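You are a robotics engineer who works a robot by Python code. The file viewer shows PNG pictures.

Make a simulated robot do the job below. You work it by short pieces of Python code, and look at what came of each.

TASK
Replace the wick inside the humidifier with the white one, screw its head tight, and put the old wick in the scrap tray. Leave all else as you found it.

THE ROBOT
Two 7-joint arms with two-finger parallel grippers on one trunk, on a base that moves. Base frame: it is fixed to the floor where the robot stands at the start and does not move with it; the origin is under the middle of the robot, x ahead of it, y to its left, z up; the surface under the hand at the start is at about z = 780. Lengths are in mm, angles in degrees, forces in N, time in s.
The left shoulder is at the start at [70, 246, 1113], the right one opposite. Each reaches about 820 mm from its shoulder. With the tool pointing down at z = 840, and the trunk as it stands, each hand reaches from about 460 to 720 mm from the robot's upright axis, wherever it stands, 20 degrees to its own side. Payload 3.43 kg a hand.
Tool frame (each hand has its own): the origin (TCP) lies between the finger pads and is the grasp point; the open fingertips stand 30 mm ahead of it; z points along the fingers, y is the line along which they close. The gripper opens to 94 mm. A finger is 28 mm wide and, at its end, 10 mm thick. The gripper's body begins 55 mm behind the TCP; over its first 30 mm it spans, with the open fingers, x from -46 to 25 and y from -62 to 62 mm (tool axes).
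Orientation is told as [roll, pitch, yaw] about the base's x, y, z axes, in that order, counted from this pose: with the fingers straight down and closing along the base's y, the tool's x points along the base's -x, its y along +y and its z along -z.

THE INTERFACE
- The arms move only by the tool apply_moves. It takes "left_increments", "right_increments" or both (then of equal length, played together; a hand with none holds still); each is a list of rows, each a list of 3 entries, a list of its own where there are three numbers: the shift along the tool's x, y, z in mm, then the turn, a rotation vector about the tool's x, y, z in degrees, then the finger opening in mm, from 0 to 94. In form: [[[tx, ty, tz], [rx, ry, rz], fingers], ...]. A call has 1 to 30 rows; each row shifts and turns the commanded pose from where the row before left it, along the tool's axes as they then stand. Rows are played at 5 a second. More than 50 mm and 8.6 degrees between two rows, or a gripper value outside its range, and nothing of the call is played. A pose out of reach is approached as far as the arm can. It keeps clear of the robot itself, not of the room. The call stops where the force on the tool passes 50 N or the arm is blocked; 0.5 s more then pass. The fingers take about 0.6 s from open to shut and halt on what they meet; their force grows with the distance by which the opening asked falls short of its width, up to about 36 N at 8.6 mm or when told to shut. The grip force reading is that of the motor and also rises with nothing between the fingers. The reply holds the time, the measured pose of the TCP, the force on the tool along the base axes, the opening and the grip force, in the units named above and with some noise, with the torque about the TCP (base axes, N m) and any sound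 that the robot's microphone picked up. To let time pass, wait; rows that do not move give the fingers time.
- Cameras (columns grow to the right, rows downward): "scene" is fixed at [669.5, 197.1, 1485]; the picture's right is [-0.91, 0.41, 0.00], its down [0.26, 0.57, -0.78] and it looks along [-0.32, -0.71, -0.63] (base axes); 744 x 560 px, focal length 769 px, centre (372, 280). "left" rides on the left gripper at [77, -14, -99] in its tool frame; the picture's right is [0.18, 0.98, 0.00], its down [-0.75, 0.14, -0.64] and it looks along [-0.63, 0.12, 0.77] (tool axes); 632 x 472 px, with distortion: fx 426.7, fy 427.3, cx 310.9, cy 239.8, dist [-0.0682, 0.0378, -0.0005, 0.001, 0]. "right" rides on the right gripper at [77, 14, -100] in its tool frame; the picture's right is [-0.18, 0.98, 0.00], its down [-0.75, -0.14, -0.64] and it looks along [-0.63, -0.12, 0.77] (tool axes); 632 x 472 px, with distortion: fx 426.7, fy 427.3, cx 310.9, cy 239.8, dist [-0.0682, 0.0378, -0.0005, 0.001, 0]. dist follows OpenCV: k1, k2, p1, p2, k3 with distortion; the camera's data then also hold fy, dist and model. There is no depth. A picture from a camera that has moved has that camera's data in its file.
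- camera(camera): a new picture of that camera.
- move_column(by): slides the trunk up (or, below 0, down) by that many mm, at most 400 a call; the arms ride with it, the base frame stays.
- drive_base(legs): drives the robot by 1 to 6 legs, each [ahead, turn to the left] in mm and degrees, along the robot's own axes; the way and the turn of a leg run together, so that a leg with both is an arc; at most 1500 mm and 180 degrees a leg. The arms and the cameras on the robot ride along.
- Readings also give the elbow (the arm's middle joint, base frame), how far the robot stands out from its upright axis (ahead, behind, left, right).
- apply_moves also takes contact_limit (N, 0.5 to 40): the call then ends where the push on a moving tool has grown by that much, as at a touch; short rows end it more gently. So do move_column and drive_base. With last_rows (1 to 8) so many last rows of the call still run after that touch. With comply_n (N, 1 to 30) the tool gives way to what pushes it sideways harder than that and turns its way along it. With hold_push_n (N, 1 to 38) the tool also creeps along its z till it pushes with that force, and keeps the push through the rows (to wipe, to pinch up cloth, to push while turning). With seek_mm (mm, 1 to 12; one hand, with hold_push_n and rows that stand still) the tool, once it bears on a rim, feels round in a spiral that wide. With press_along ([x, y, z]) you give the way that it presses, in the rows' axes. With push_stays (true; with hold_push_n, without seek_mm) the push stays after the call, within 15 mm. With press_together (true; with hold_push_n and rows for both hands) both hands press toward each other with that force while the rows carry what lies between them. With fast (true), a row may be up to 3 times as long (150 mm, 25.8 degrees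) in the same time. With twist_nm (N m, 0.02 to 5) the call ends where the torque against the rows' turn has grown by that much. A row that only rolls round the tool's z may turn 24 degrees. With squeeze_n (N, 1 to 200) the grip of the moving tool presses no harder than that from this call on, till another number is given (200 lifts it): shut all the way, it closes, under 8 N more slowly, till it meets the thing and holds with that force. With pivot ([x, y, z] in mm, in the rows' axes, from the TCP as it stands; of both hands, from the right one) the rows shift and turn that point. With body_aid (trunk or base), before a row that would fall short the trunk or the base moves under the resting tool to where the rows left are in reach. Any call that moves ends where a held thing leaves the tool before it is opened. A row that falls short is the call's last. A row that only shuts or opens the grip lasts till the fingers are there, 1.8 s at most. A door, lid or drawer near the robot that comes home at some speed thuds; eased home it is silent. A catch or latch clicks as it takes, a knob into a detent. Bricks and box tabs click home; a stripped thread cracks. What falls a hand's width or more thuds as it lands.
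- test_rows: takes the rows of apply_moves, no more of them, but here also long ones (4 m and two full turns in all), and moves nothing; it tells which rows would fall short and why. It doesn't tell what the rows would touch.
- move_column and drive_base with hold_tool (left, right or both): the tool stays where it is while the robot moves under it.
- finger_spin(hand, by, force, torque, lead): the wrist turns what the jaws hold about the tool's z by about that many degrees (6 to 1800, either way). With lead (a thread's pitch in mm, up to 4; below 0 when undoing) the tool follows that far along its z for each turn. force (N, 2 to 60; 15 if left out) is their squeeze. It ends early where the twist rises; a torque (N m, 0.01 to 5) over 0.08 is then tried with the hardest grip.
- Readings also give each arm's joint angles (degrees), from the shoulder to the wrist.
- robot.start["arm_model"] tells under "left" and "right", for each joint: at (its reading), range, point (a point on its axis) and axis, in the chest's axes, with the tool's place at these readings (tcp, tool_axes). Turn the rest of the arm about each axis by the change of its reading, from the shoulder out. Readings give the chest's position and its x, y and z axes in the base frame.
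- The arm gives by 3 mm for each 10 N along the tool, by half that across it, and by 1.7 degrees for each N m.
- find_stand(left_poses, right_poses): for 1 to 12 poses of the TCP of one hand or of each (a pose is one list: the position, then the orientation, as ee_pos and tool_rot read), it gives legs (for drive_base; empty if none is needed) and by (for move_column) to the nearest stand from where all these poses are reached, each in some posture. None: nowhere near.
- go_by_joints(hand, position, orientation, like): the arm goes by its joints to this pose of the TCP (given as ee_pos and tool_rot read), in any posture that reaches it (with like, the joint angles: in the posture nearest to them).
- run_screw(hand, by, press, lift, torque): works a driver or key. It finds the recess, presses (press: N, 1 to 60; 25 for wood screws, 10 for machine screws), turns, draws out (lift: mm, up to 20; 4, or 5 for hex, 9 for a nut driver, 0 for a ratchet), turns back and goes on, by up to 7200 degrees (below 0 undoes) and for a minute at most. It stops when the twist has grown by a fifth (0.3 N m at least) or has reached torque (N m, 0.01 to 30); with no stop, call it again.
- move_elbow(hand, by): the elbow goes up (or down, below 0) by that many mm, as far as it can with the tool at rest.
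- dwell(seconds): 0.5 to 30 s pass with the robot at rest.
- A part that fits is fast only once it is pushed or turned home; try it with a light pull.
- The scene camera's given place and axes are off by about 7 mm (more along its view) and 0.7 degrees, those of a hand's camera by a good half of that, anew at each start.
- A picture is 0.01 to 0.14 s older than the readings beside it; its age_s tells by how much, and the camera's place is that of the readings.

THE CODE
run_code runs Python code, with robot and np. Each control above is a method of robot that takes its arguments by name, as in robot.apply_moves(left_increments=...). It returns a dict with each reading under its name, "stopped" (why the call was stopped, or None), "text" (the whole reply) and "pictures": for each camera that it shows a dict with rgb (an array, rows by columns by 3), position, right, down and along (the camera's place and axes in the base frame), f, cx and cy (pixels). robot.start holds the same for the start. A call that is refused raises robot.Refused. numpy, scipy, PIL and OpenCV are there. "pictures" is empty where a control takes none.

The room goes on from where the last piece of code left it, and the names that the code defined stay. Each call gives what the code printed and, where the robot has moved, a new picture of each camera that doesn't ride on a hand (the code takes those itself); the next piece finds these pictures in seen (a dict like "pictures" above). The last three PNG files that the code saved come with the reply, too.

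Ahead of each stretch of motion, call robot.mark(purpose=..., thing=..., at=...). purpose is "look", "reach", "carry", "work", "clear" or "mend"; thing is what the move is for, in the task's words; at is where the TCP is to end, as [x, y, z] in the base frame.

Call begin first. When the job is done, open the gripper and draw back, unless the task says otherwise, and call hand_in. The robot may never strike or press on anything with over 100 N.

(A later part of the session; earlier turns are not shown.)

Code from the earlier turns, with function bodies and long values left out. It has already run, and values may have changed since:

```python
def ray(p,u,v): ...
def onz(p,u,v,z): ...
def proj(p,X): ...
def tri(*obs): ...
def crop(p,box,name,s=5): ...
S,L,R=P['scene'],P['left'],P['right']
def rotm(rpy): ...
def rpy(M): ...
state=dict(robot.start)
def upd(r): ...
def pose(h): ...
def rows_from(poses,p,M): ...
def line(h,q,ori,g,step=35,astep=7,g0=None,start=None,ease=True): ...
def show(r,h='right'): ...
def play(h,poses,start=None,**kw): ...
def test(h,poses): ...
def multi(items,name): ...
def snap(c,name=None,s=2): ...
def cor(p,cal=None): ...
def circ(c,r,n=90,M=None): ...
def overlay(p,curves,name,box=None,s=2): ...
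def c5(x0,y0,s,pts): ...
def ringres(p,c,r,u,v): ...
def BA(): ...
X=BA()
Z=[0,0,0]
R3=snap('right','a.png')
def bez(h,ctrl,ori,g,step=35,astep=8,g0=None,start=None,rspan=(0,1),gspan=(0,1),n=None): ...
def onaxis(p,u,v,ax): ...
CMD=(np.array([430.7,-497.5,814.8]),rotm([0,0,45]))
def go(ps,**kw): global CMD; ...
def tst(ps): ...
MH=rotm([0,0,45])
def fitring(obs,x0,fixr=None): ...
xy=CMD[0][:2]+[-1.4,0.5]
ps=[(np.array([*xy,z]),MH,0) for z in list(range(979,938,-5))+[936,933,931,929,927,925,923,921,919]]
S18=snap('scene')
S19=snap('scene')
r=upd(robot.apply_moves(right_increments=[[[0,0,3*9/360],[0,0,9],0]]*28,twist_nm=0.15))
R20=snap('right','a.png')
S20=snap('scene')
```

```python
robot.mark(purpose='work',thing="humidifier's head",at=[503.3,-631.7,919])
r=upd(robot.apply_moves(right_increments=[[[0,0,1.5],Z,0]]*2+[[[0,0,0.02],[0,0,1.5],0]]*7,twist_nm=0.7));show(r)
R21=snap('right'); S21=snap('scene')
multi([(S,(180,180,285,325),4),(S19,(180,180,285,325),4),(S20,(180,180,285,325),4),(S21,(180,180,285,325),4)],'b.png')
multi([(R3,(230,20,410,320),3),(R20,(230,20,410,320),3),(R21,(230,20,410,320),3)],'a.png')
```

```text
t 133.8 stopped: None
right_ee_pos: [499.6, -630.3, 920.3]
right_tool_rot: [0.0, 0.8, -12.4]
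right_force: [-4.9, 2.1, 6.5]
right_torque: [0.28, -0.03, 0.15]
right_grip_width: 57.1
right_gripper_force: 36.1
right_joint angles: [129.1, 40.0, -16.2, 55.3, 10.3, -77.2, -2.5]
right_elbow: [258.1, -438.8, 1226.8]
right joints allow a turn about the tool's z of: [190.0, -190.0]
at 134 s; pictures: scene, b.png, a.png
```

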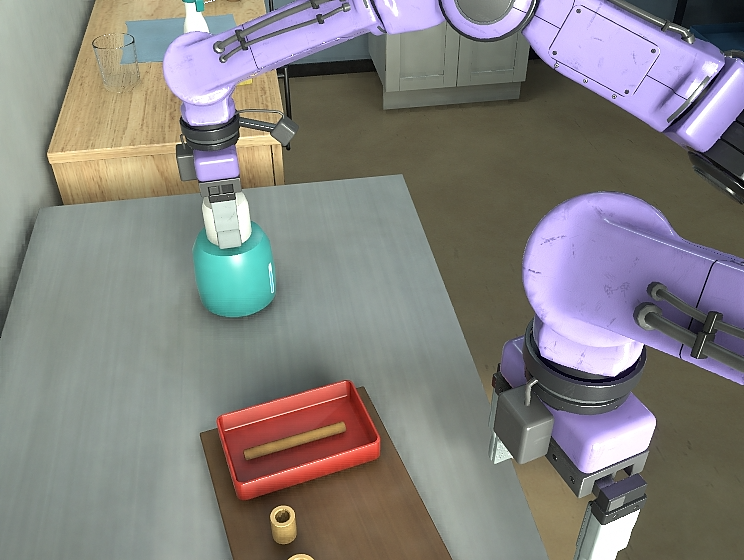

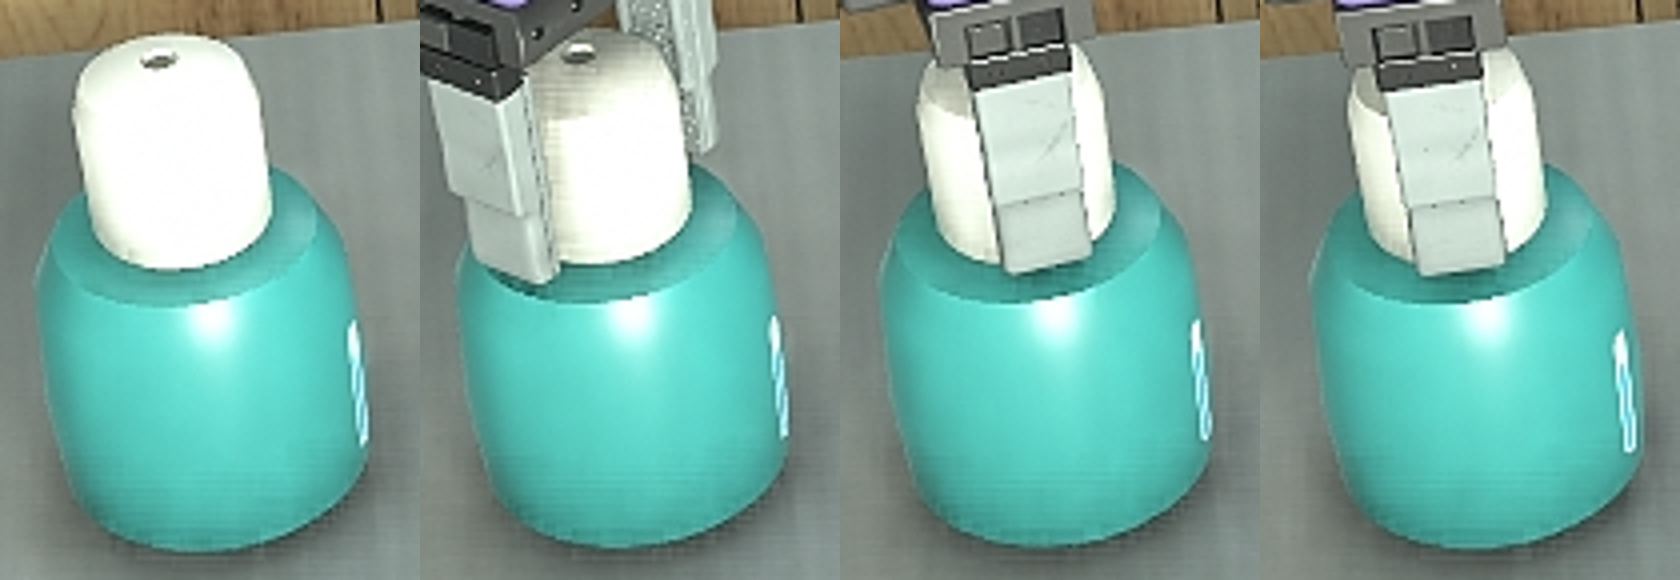

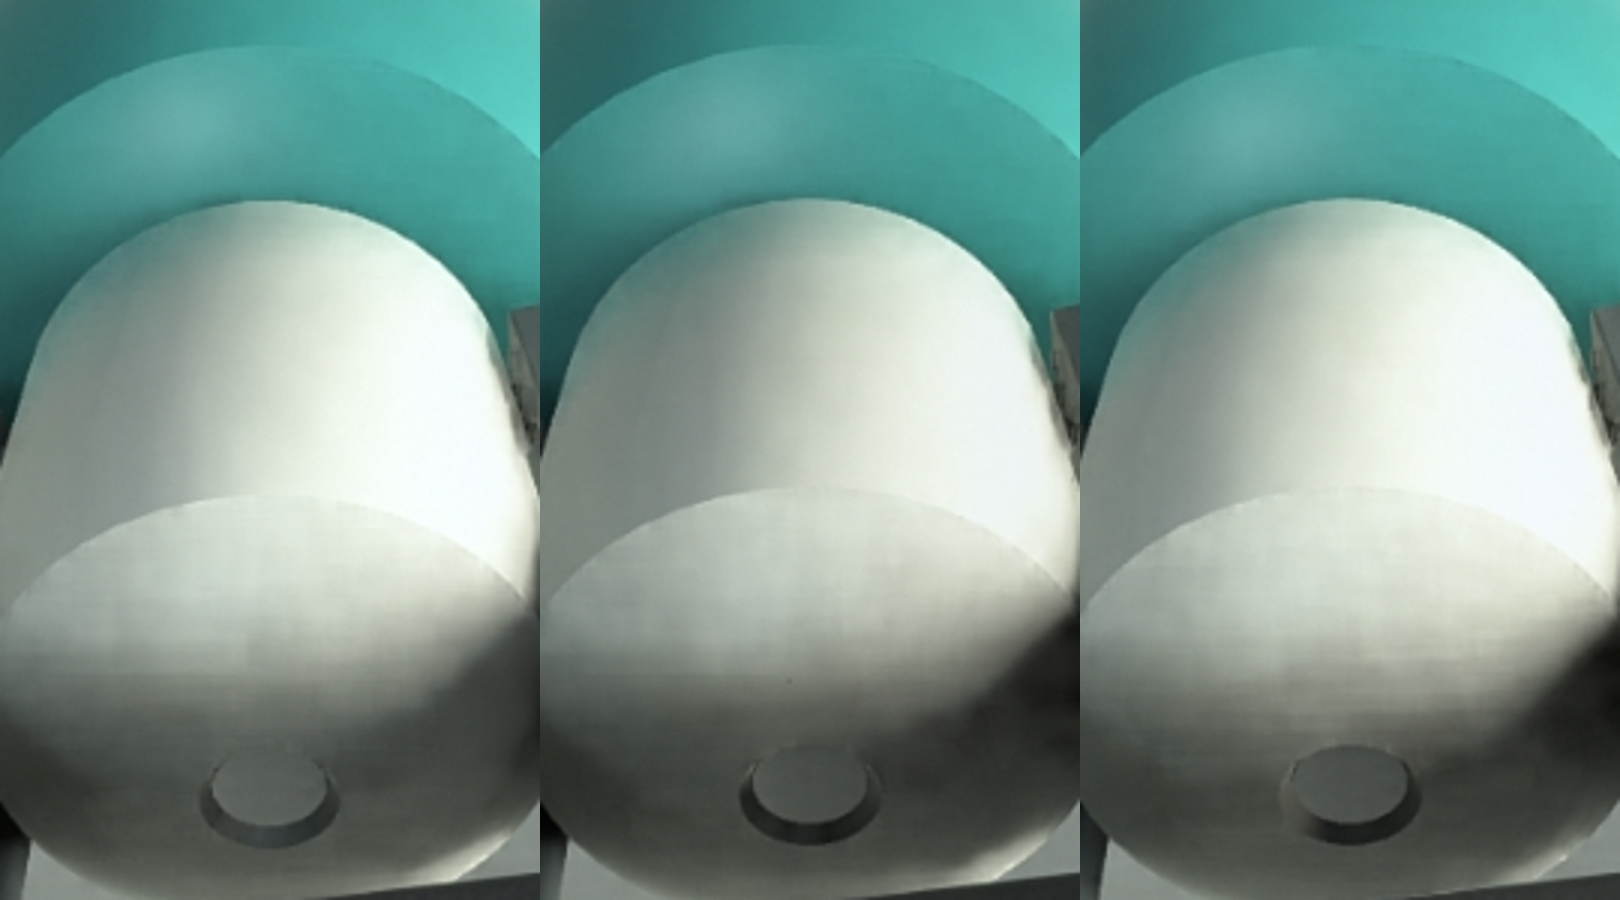

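```python
print(state['robot x, y, heading'],state['chest position'],state['left_ee_pos'])
CMD=pose('right');q,M=CMD
robot.mark(purpose='clear',thing="humidifier's head",at=[420,-545,1085])
go([(q+[0,0,1.5],M,0),(q+[0,0,3],M,94),(q+[0,0,3],M,94)])
ps=[(q+[0,0,dz],M,94) for dz in (12,32,58)]
ps+=bez('right',[q+[0,0,140],[420,-545,1085]],M,94,start=ps[-1][:2])
go(ps)
R22=snap('right','a.png'); S22=snap('scene');L22=snap('left','c.png')
multi([(S,(180,180,285,325),7),(S22,(180,180,285,325),7)],'b.png')
```

```text
[-2.0, -2.2, 0.1] [-0.7, 0.6, 1113.1] [418.9, -51.8, 1026.9]
t 134.7 stopped: None
right_ee_pos: [503.3, -630.3, 920.3]
right_tool_rot: [-0.4, 0.9, -12.3]
right_force: [0.5, -0.4, 1.4]
right_torque: [-0.03, -0.01, 0.0]
right_grip_width: 93.9
right_gripper_force: 0.1
right_joint angles: [129.0, 39.6, -16.3, 55.1, 10.2, -77.2, -2.2]
right_elbow: [256.0, -434.1, 1227.5]
right joints allow a turn about the tool's z of: [190.0, -190.0]
meas-cmd [ 3.7  0.  -3. ]
t 137.2 stopped: None
right_ee_pos: [423.2, -544.5, 1082.8]
right_tool_rot: [-0.4, 0.8, -12.3]
right_force: [0.6, -0.3, 0.4]
right_torque: [0.0, 0.0, -0.03]
right_grip_width: 93.9
right_gripper_force: 0.1
right_joint angles: [165.8, 20.3, -32.3, 88.1, 13.4, -82.6, 3.2]
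right_elbow: [157.7, -364.9, 1362.8]
right joints allow a turn about the tool's z of: [200.0, -180.0]
meas-cmd [ 3.2  0.5 -2.2]
at 137 s; pictures: scene, a.png, c.png, b.png
```

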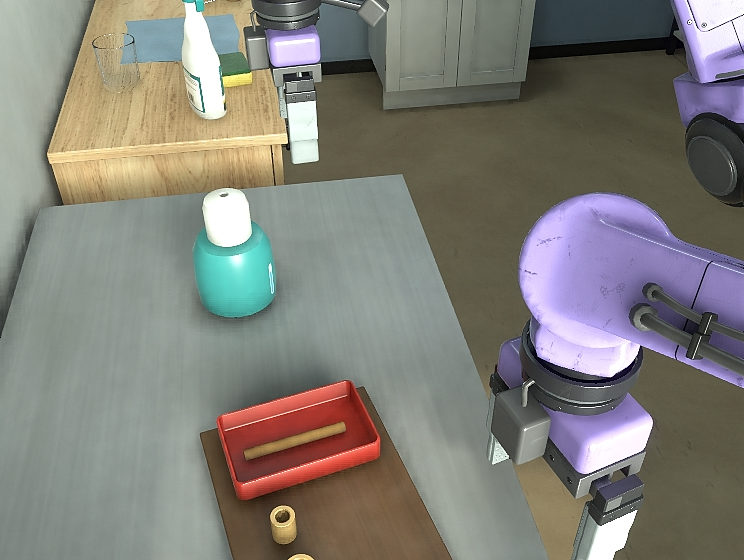

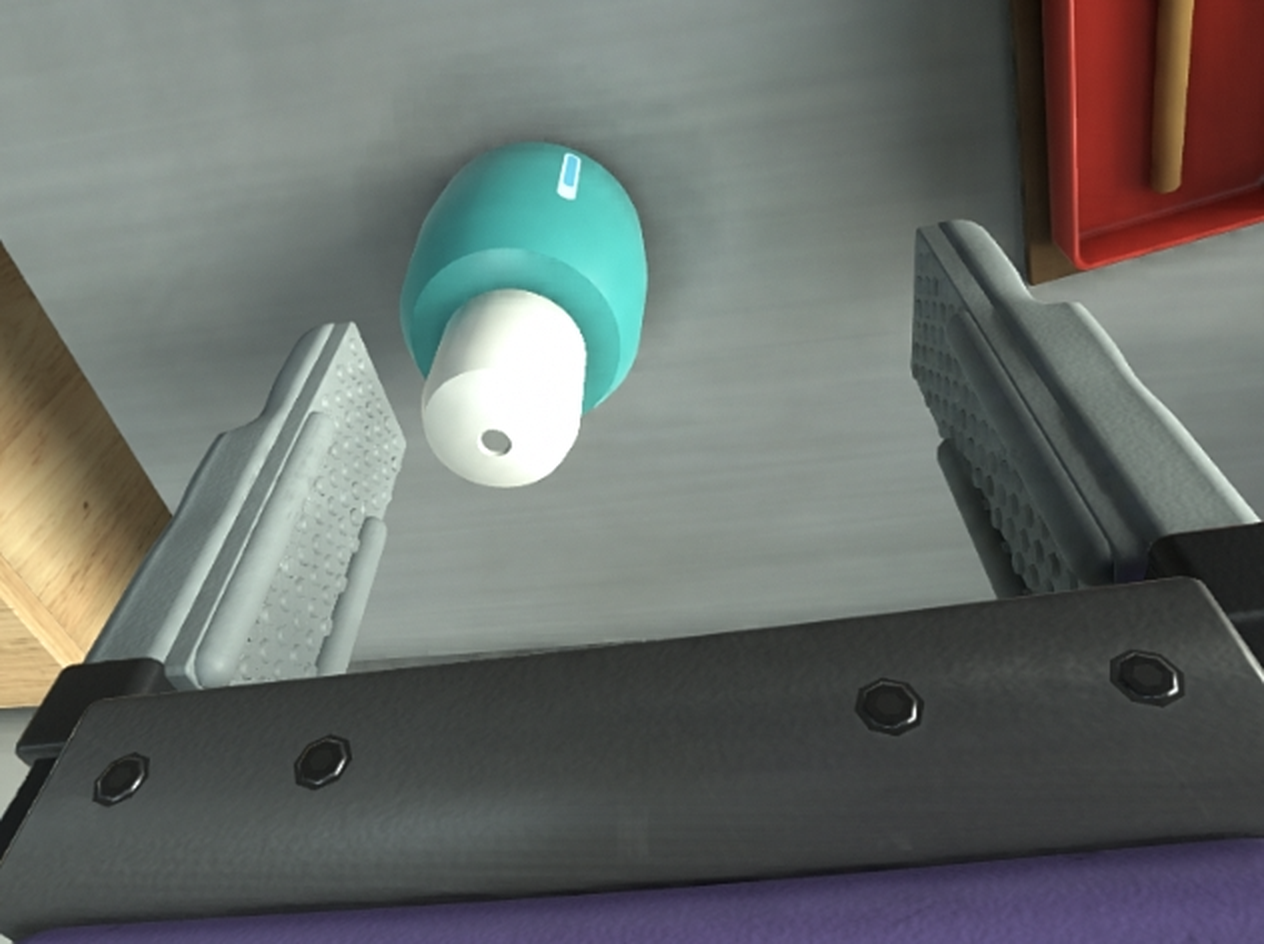

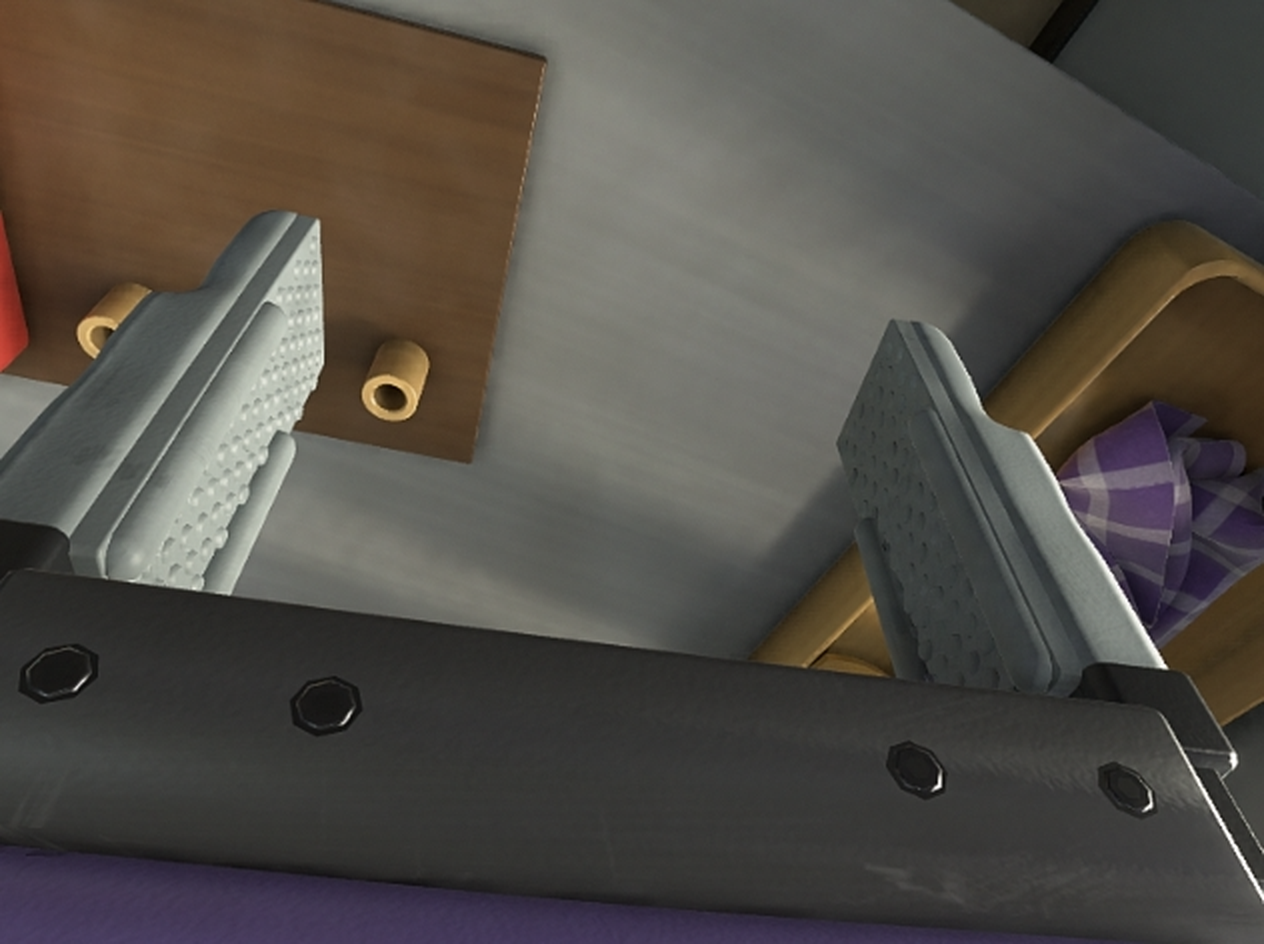

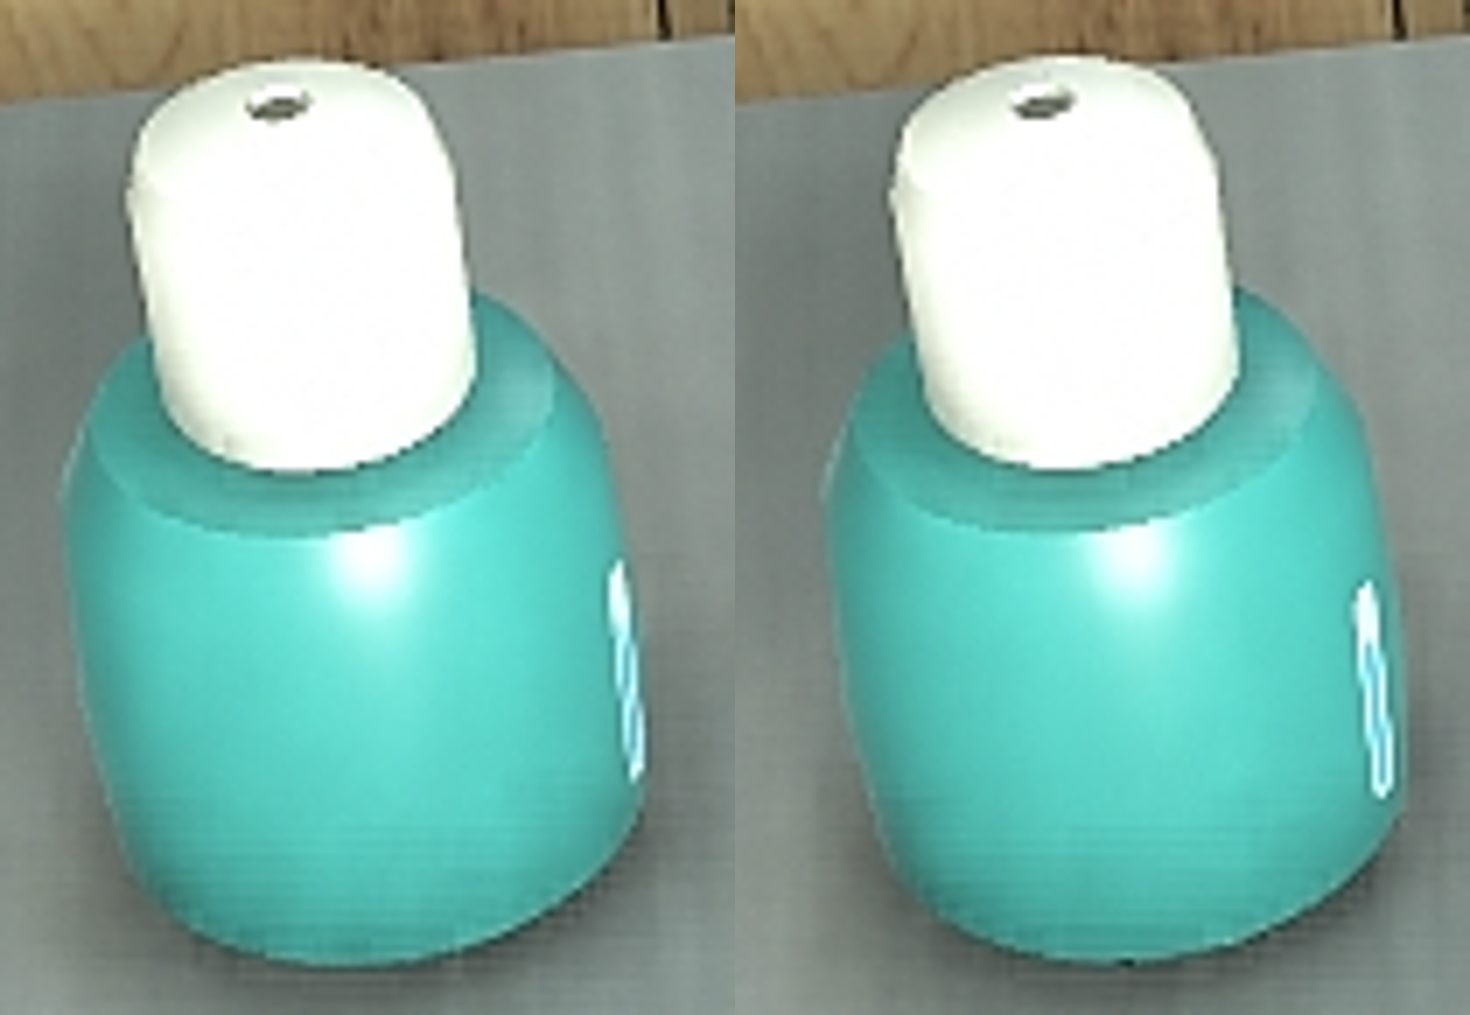

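```python
h2,e=tri((cor(R22),248,221),(cor(S22),180+(1043-735)/7,180+101/7));print(h2,e,X['hole'])
g2,e=tri((cor(R22),283.3,99.3),(cor(S22),180+(1365-735)/7,180+582/7));print(g2,e,X['gtop'])
a=lambda d:np.degrees(np.arctan2(d[1],d[0]))
print('turn',a(g2-h2)-a(X['gtop']-X['hole']))
S23=snap('scene')
multi([(S,(200,290,280,330),8),(S23,(200,290,280,330),8)],'b.png')
```

```text
[ 498.5 -628.1  944.5] [1.0, 1.0] [ 504.1 -630.7  943.6]
[ 459.5 -589.5  850.1] [0.4, 0.4] [ 460.2 -594.5  851.7]
turn -5.271822211025693
at 137 s; pictures: b.png
```

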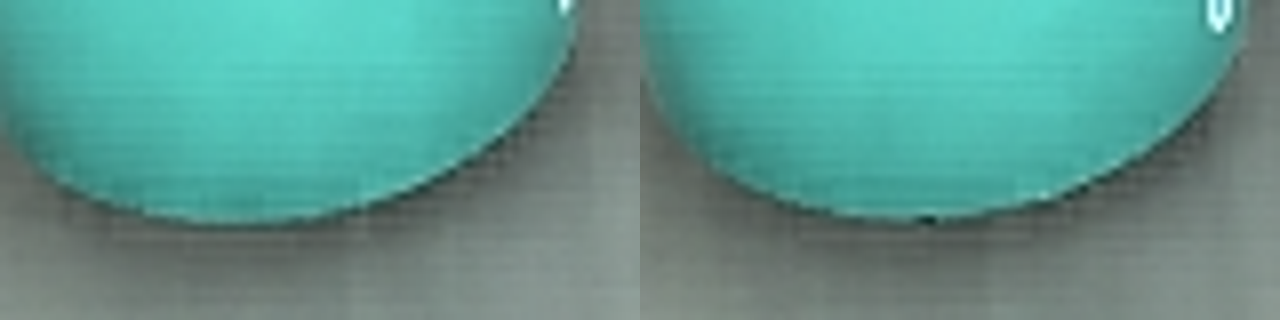

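Request:
hand_in()

```text
Handed in.
```

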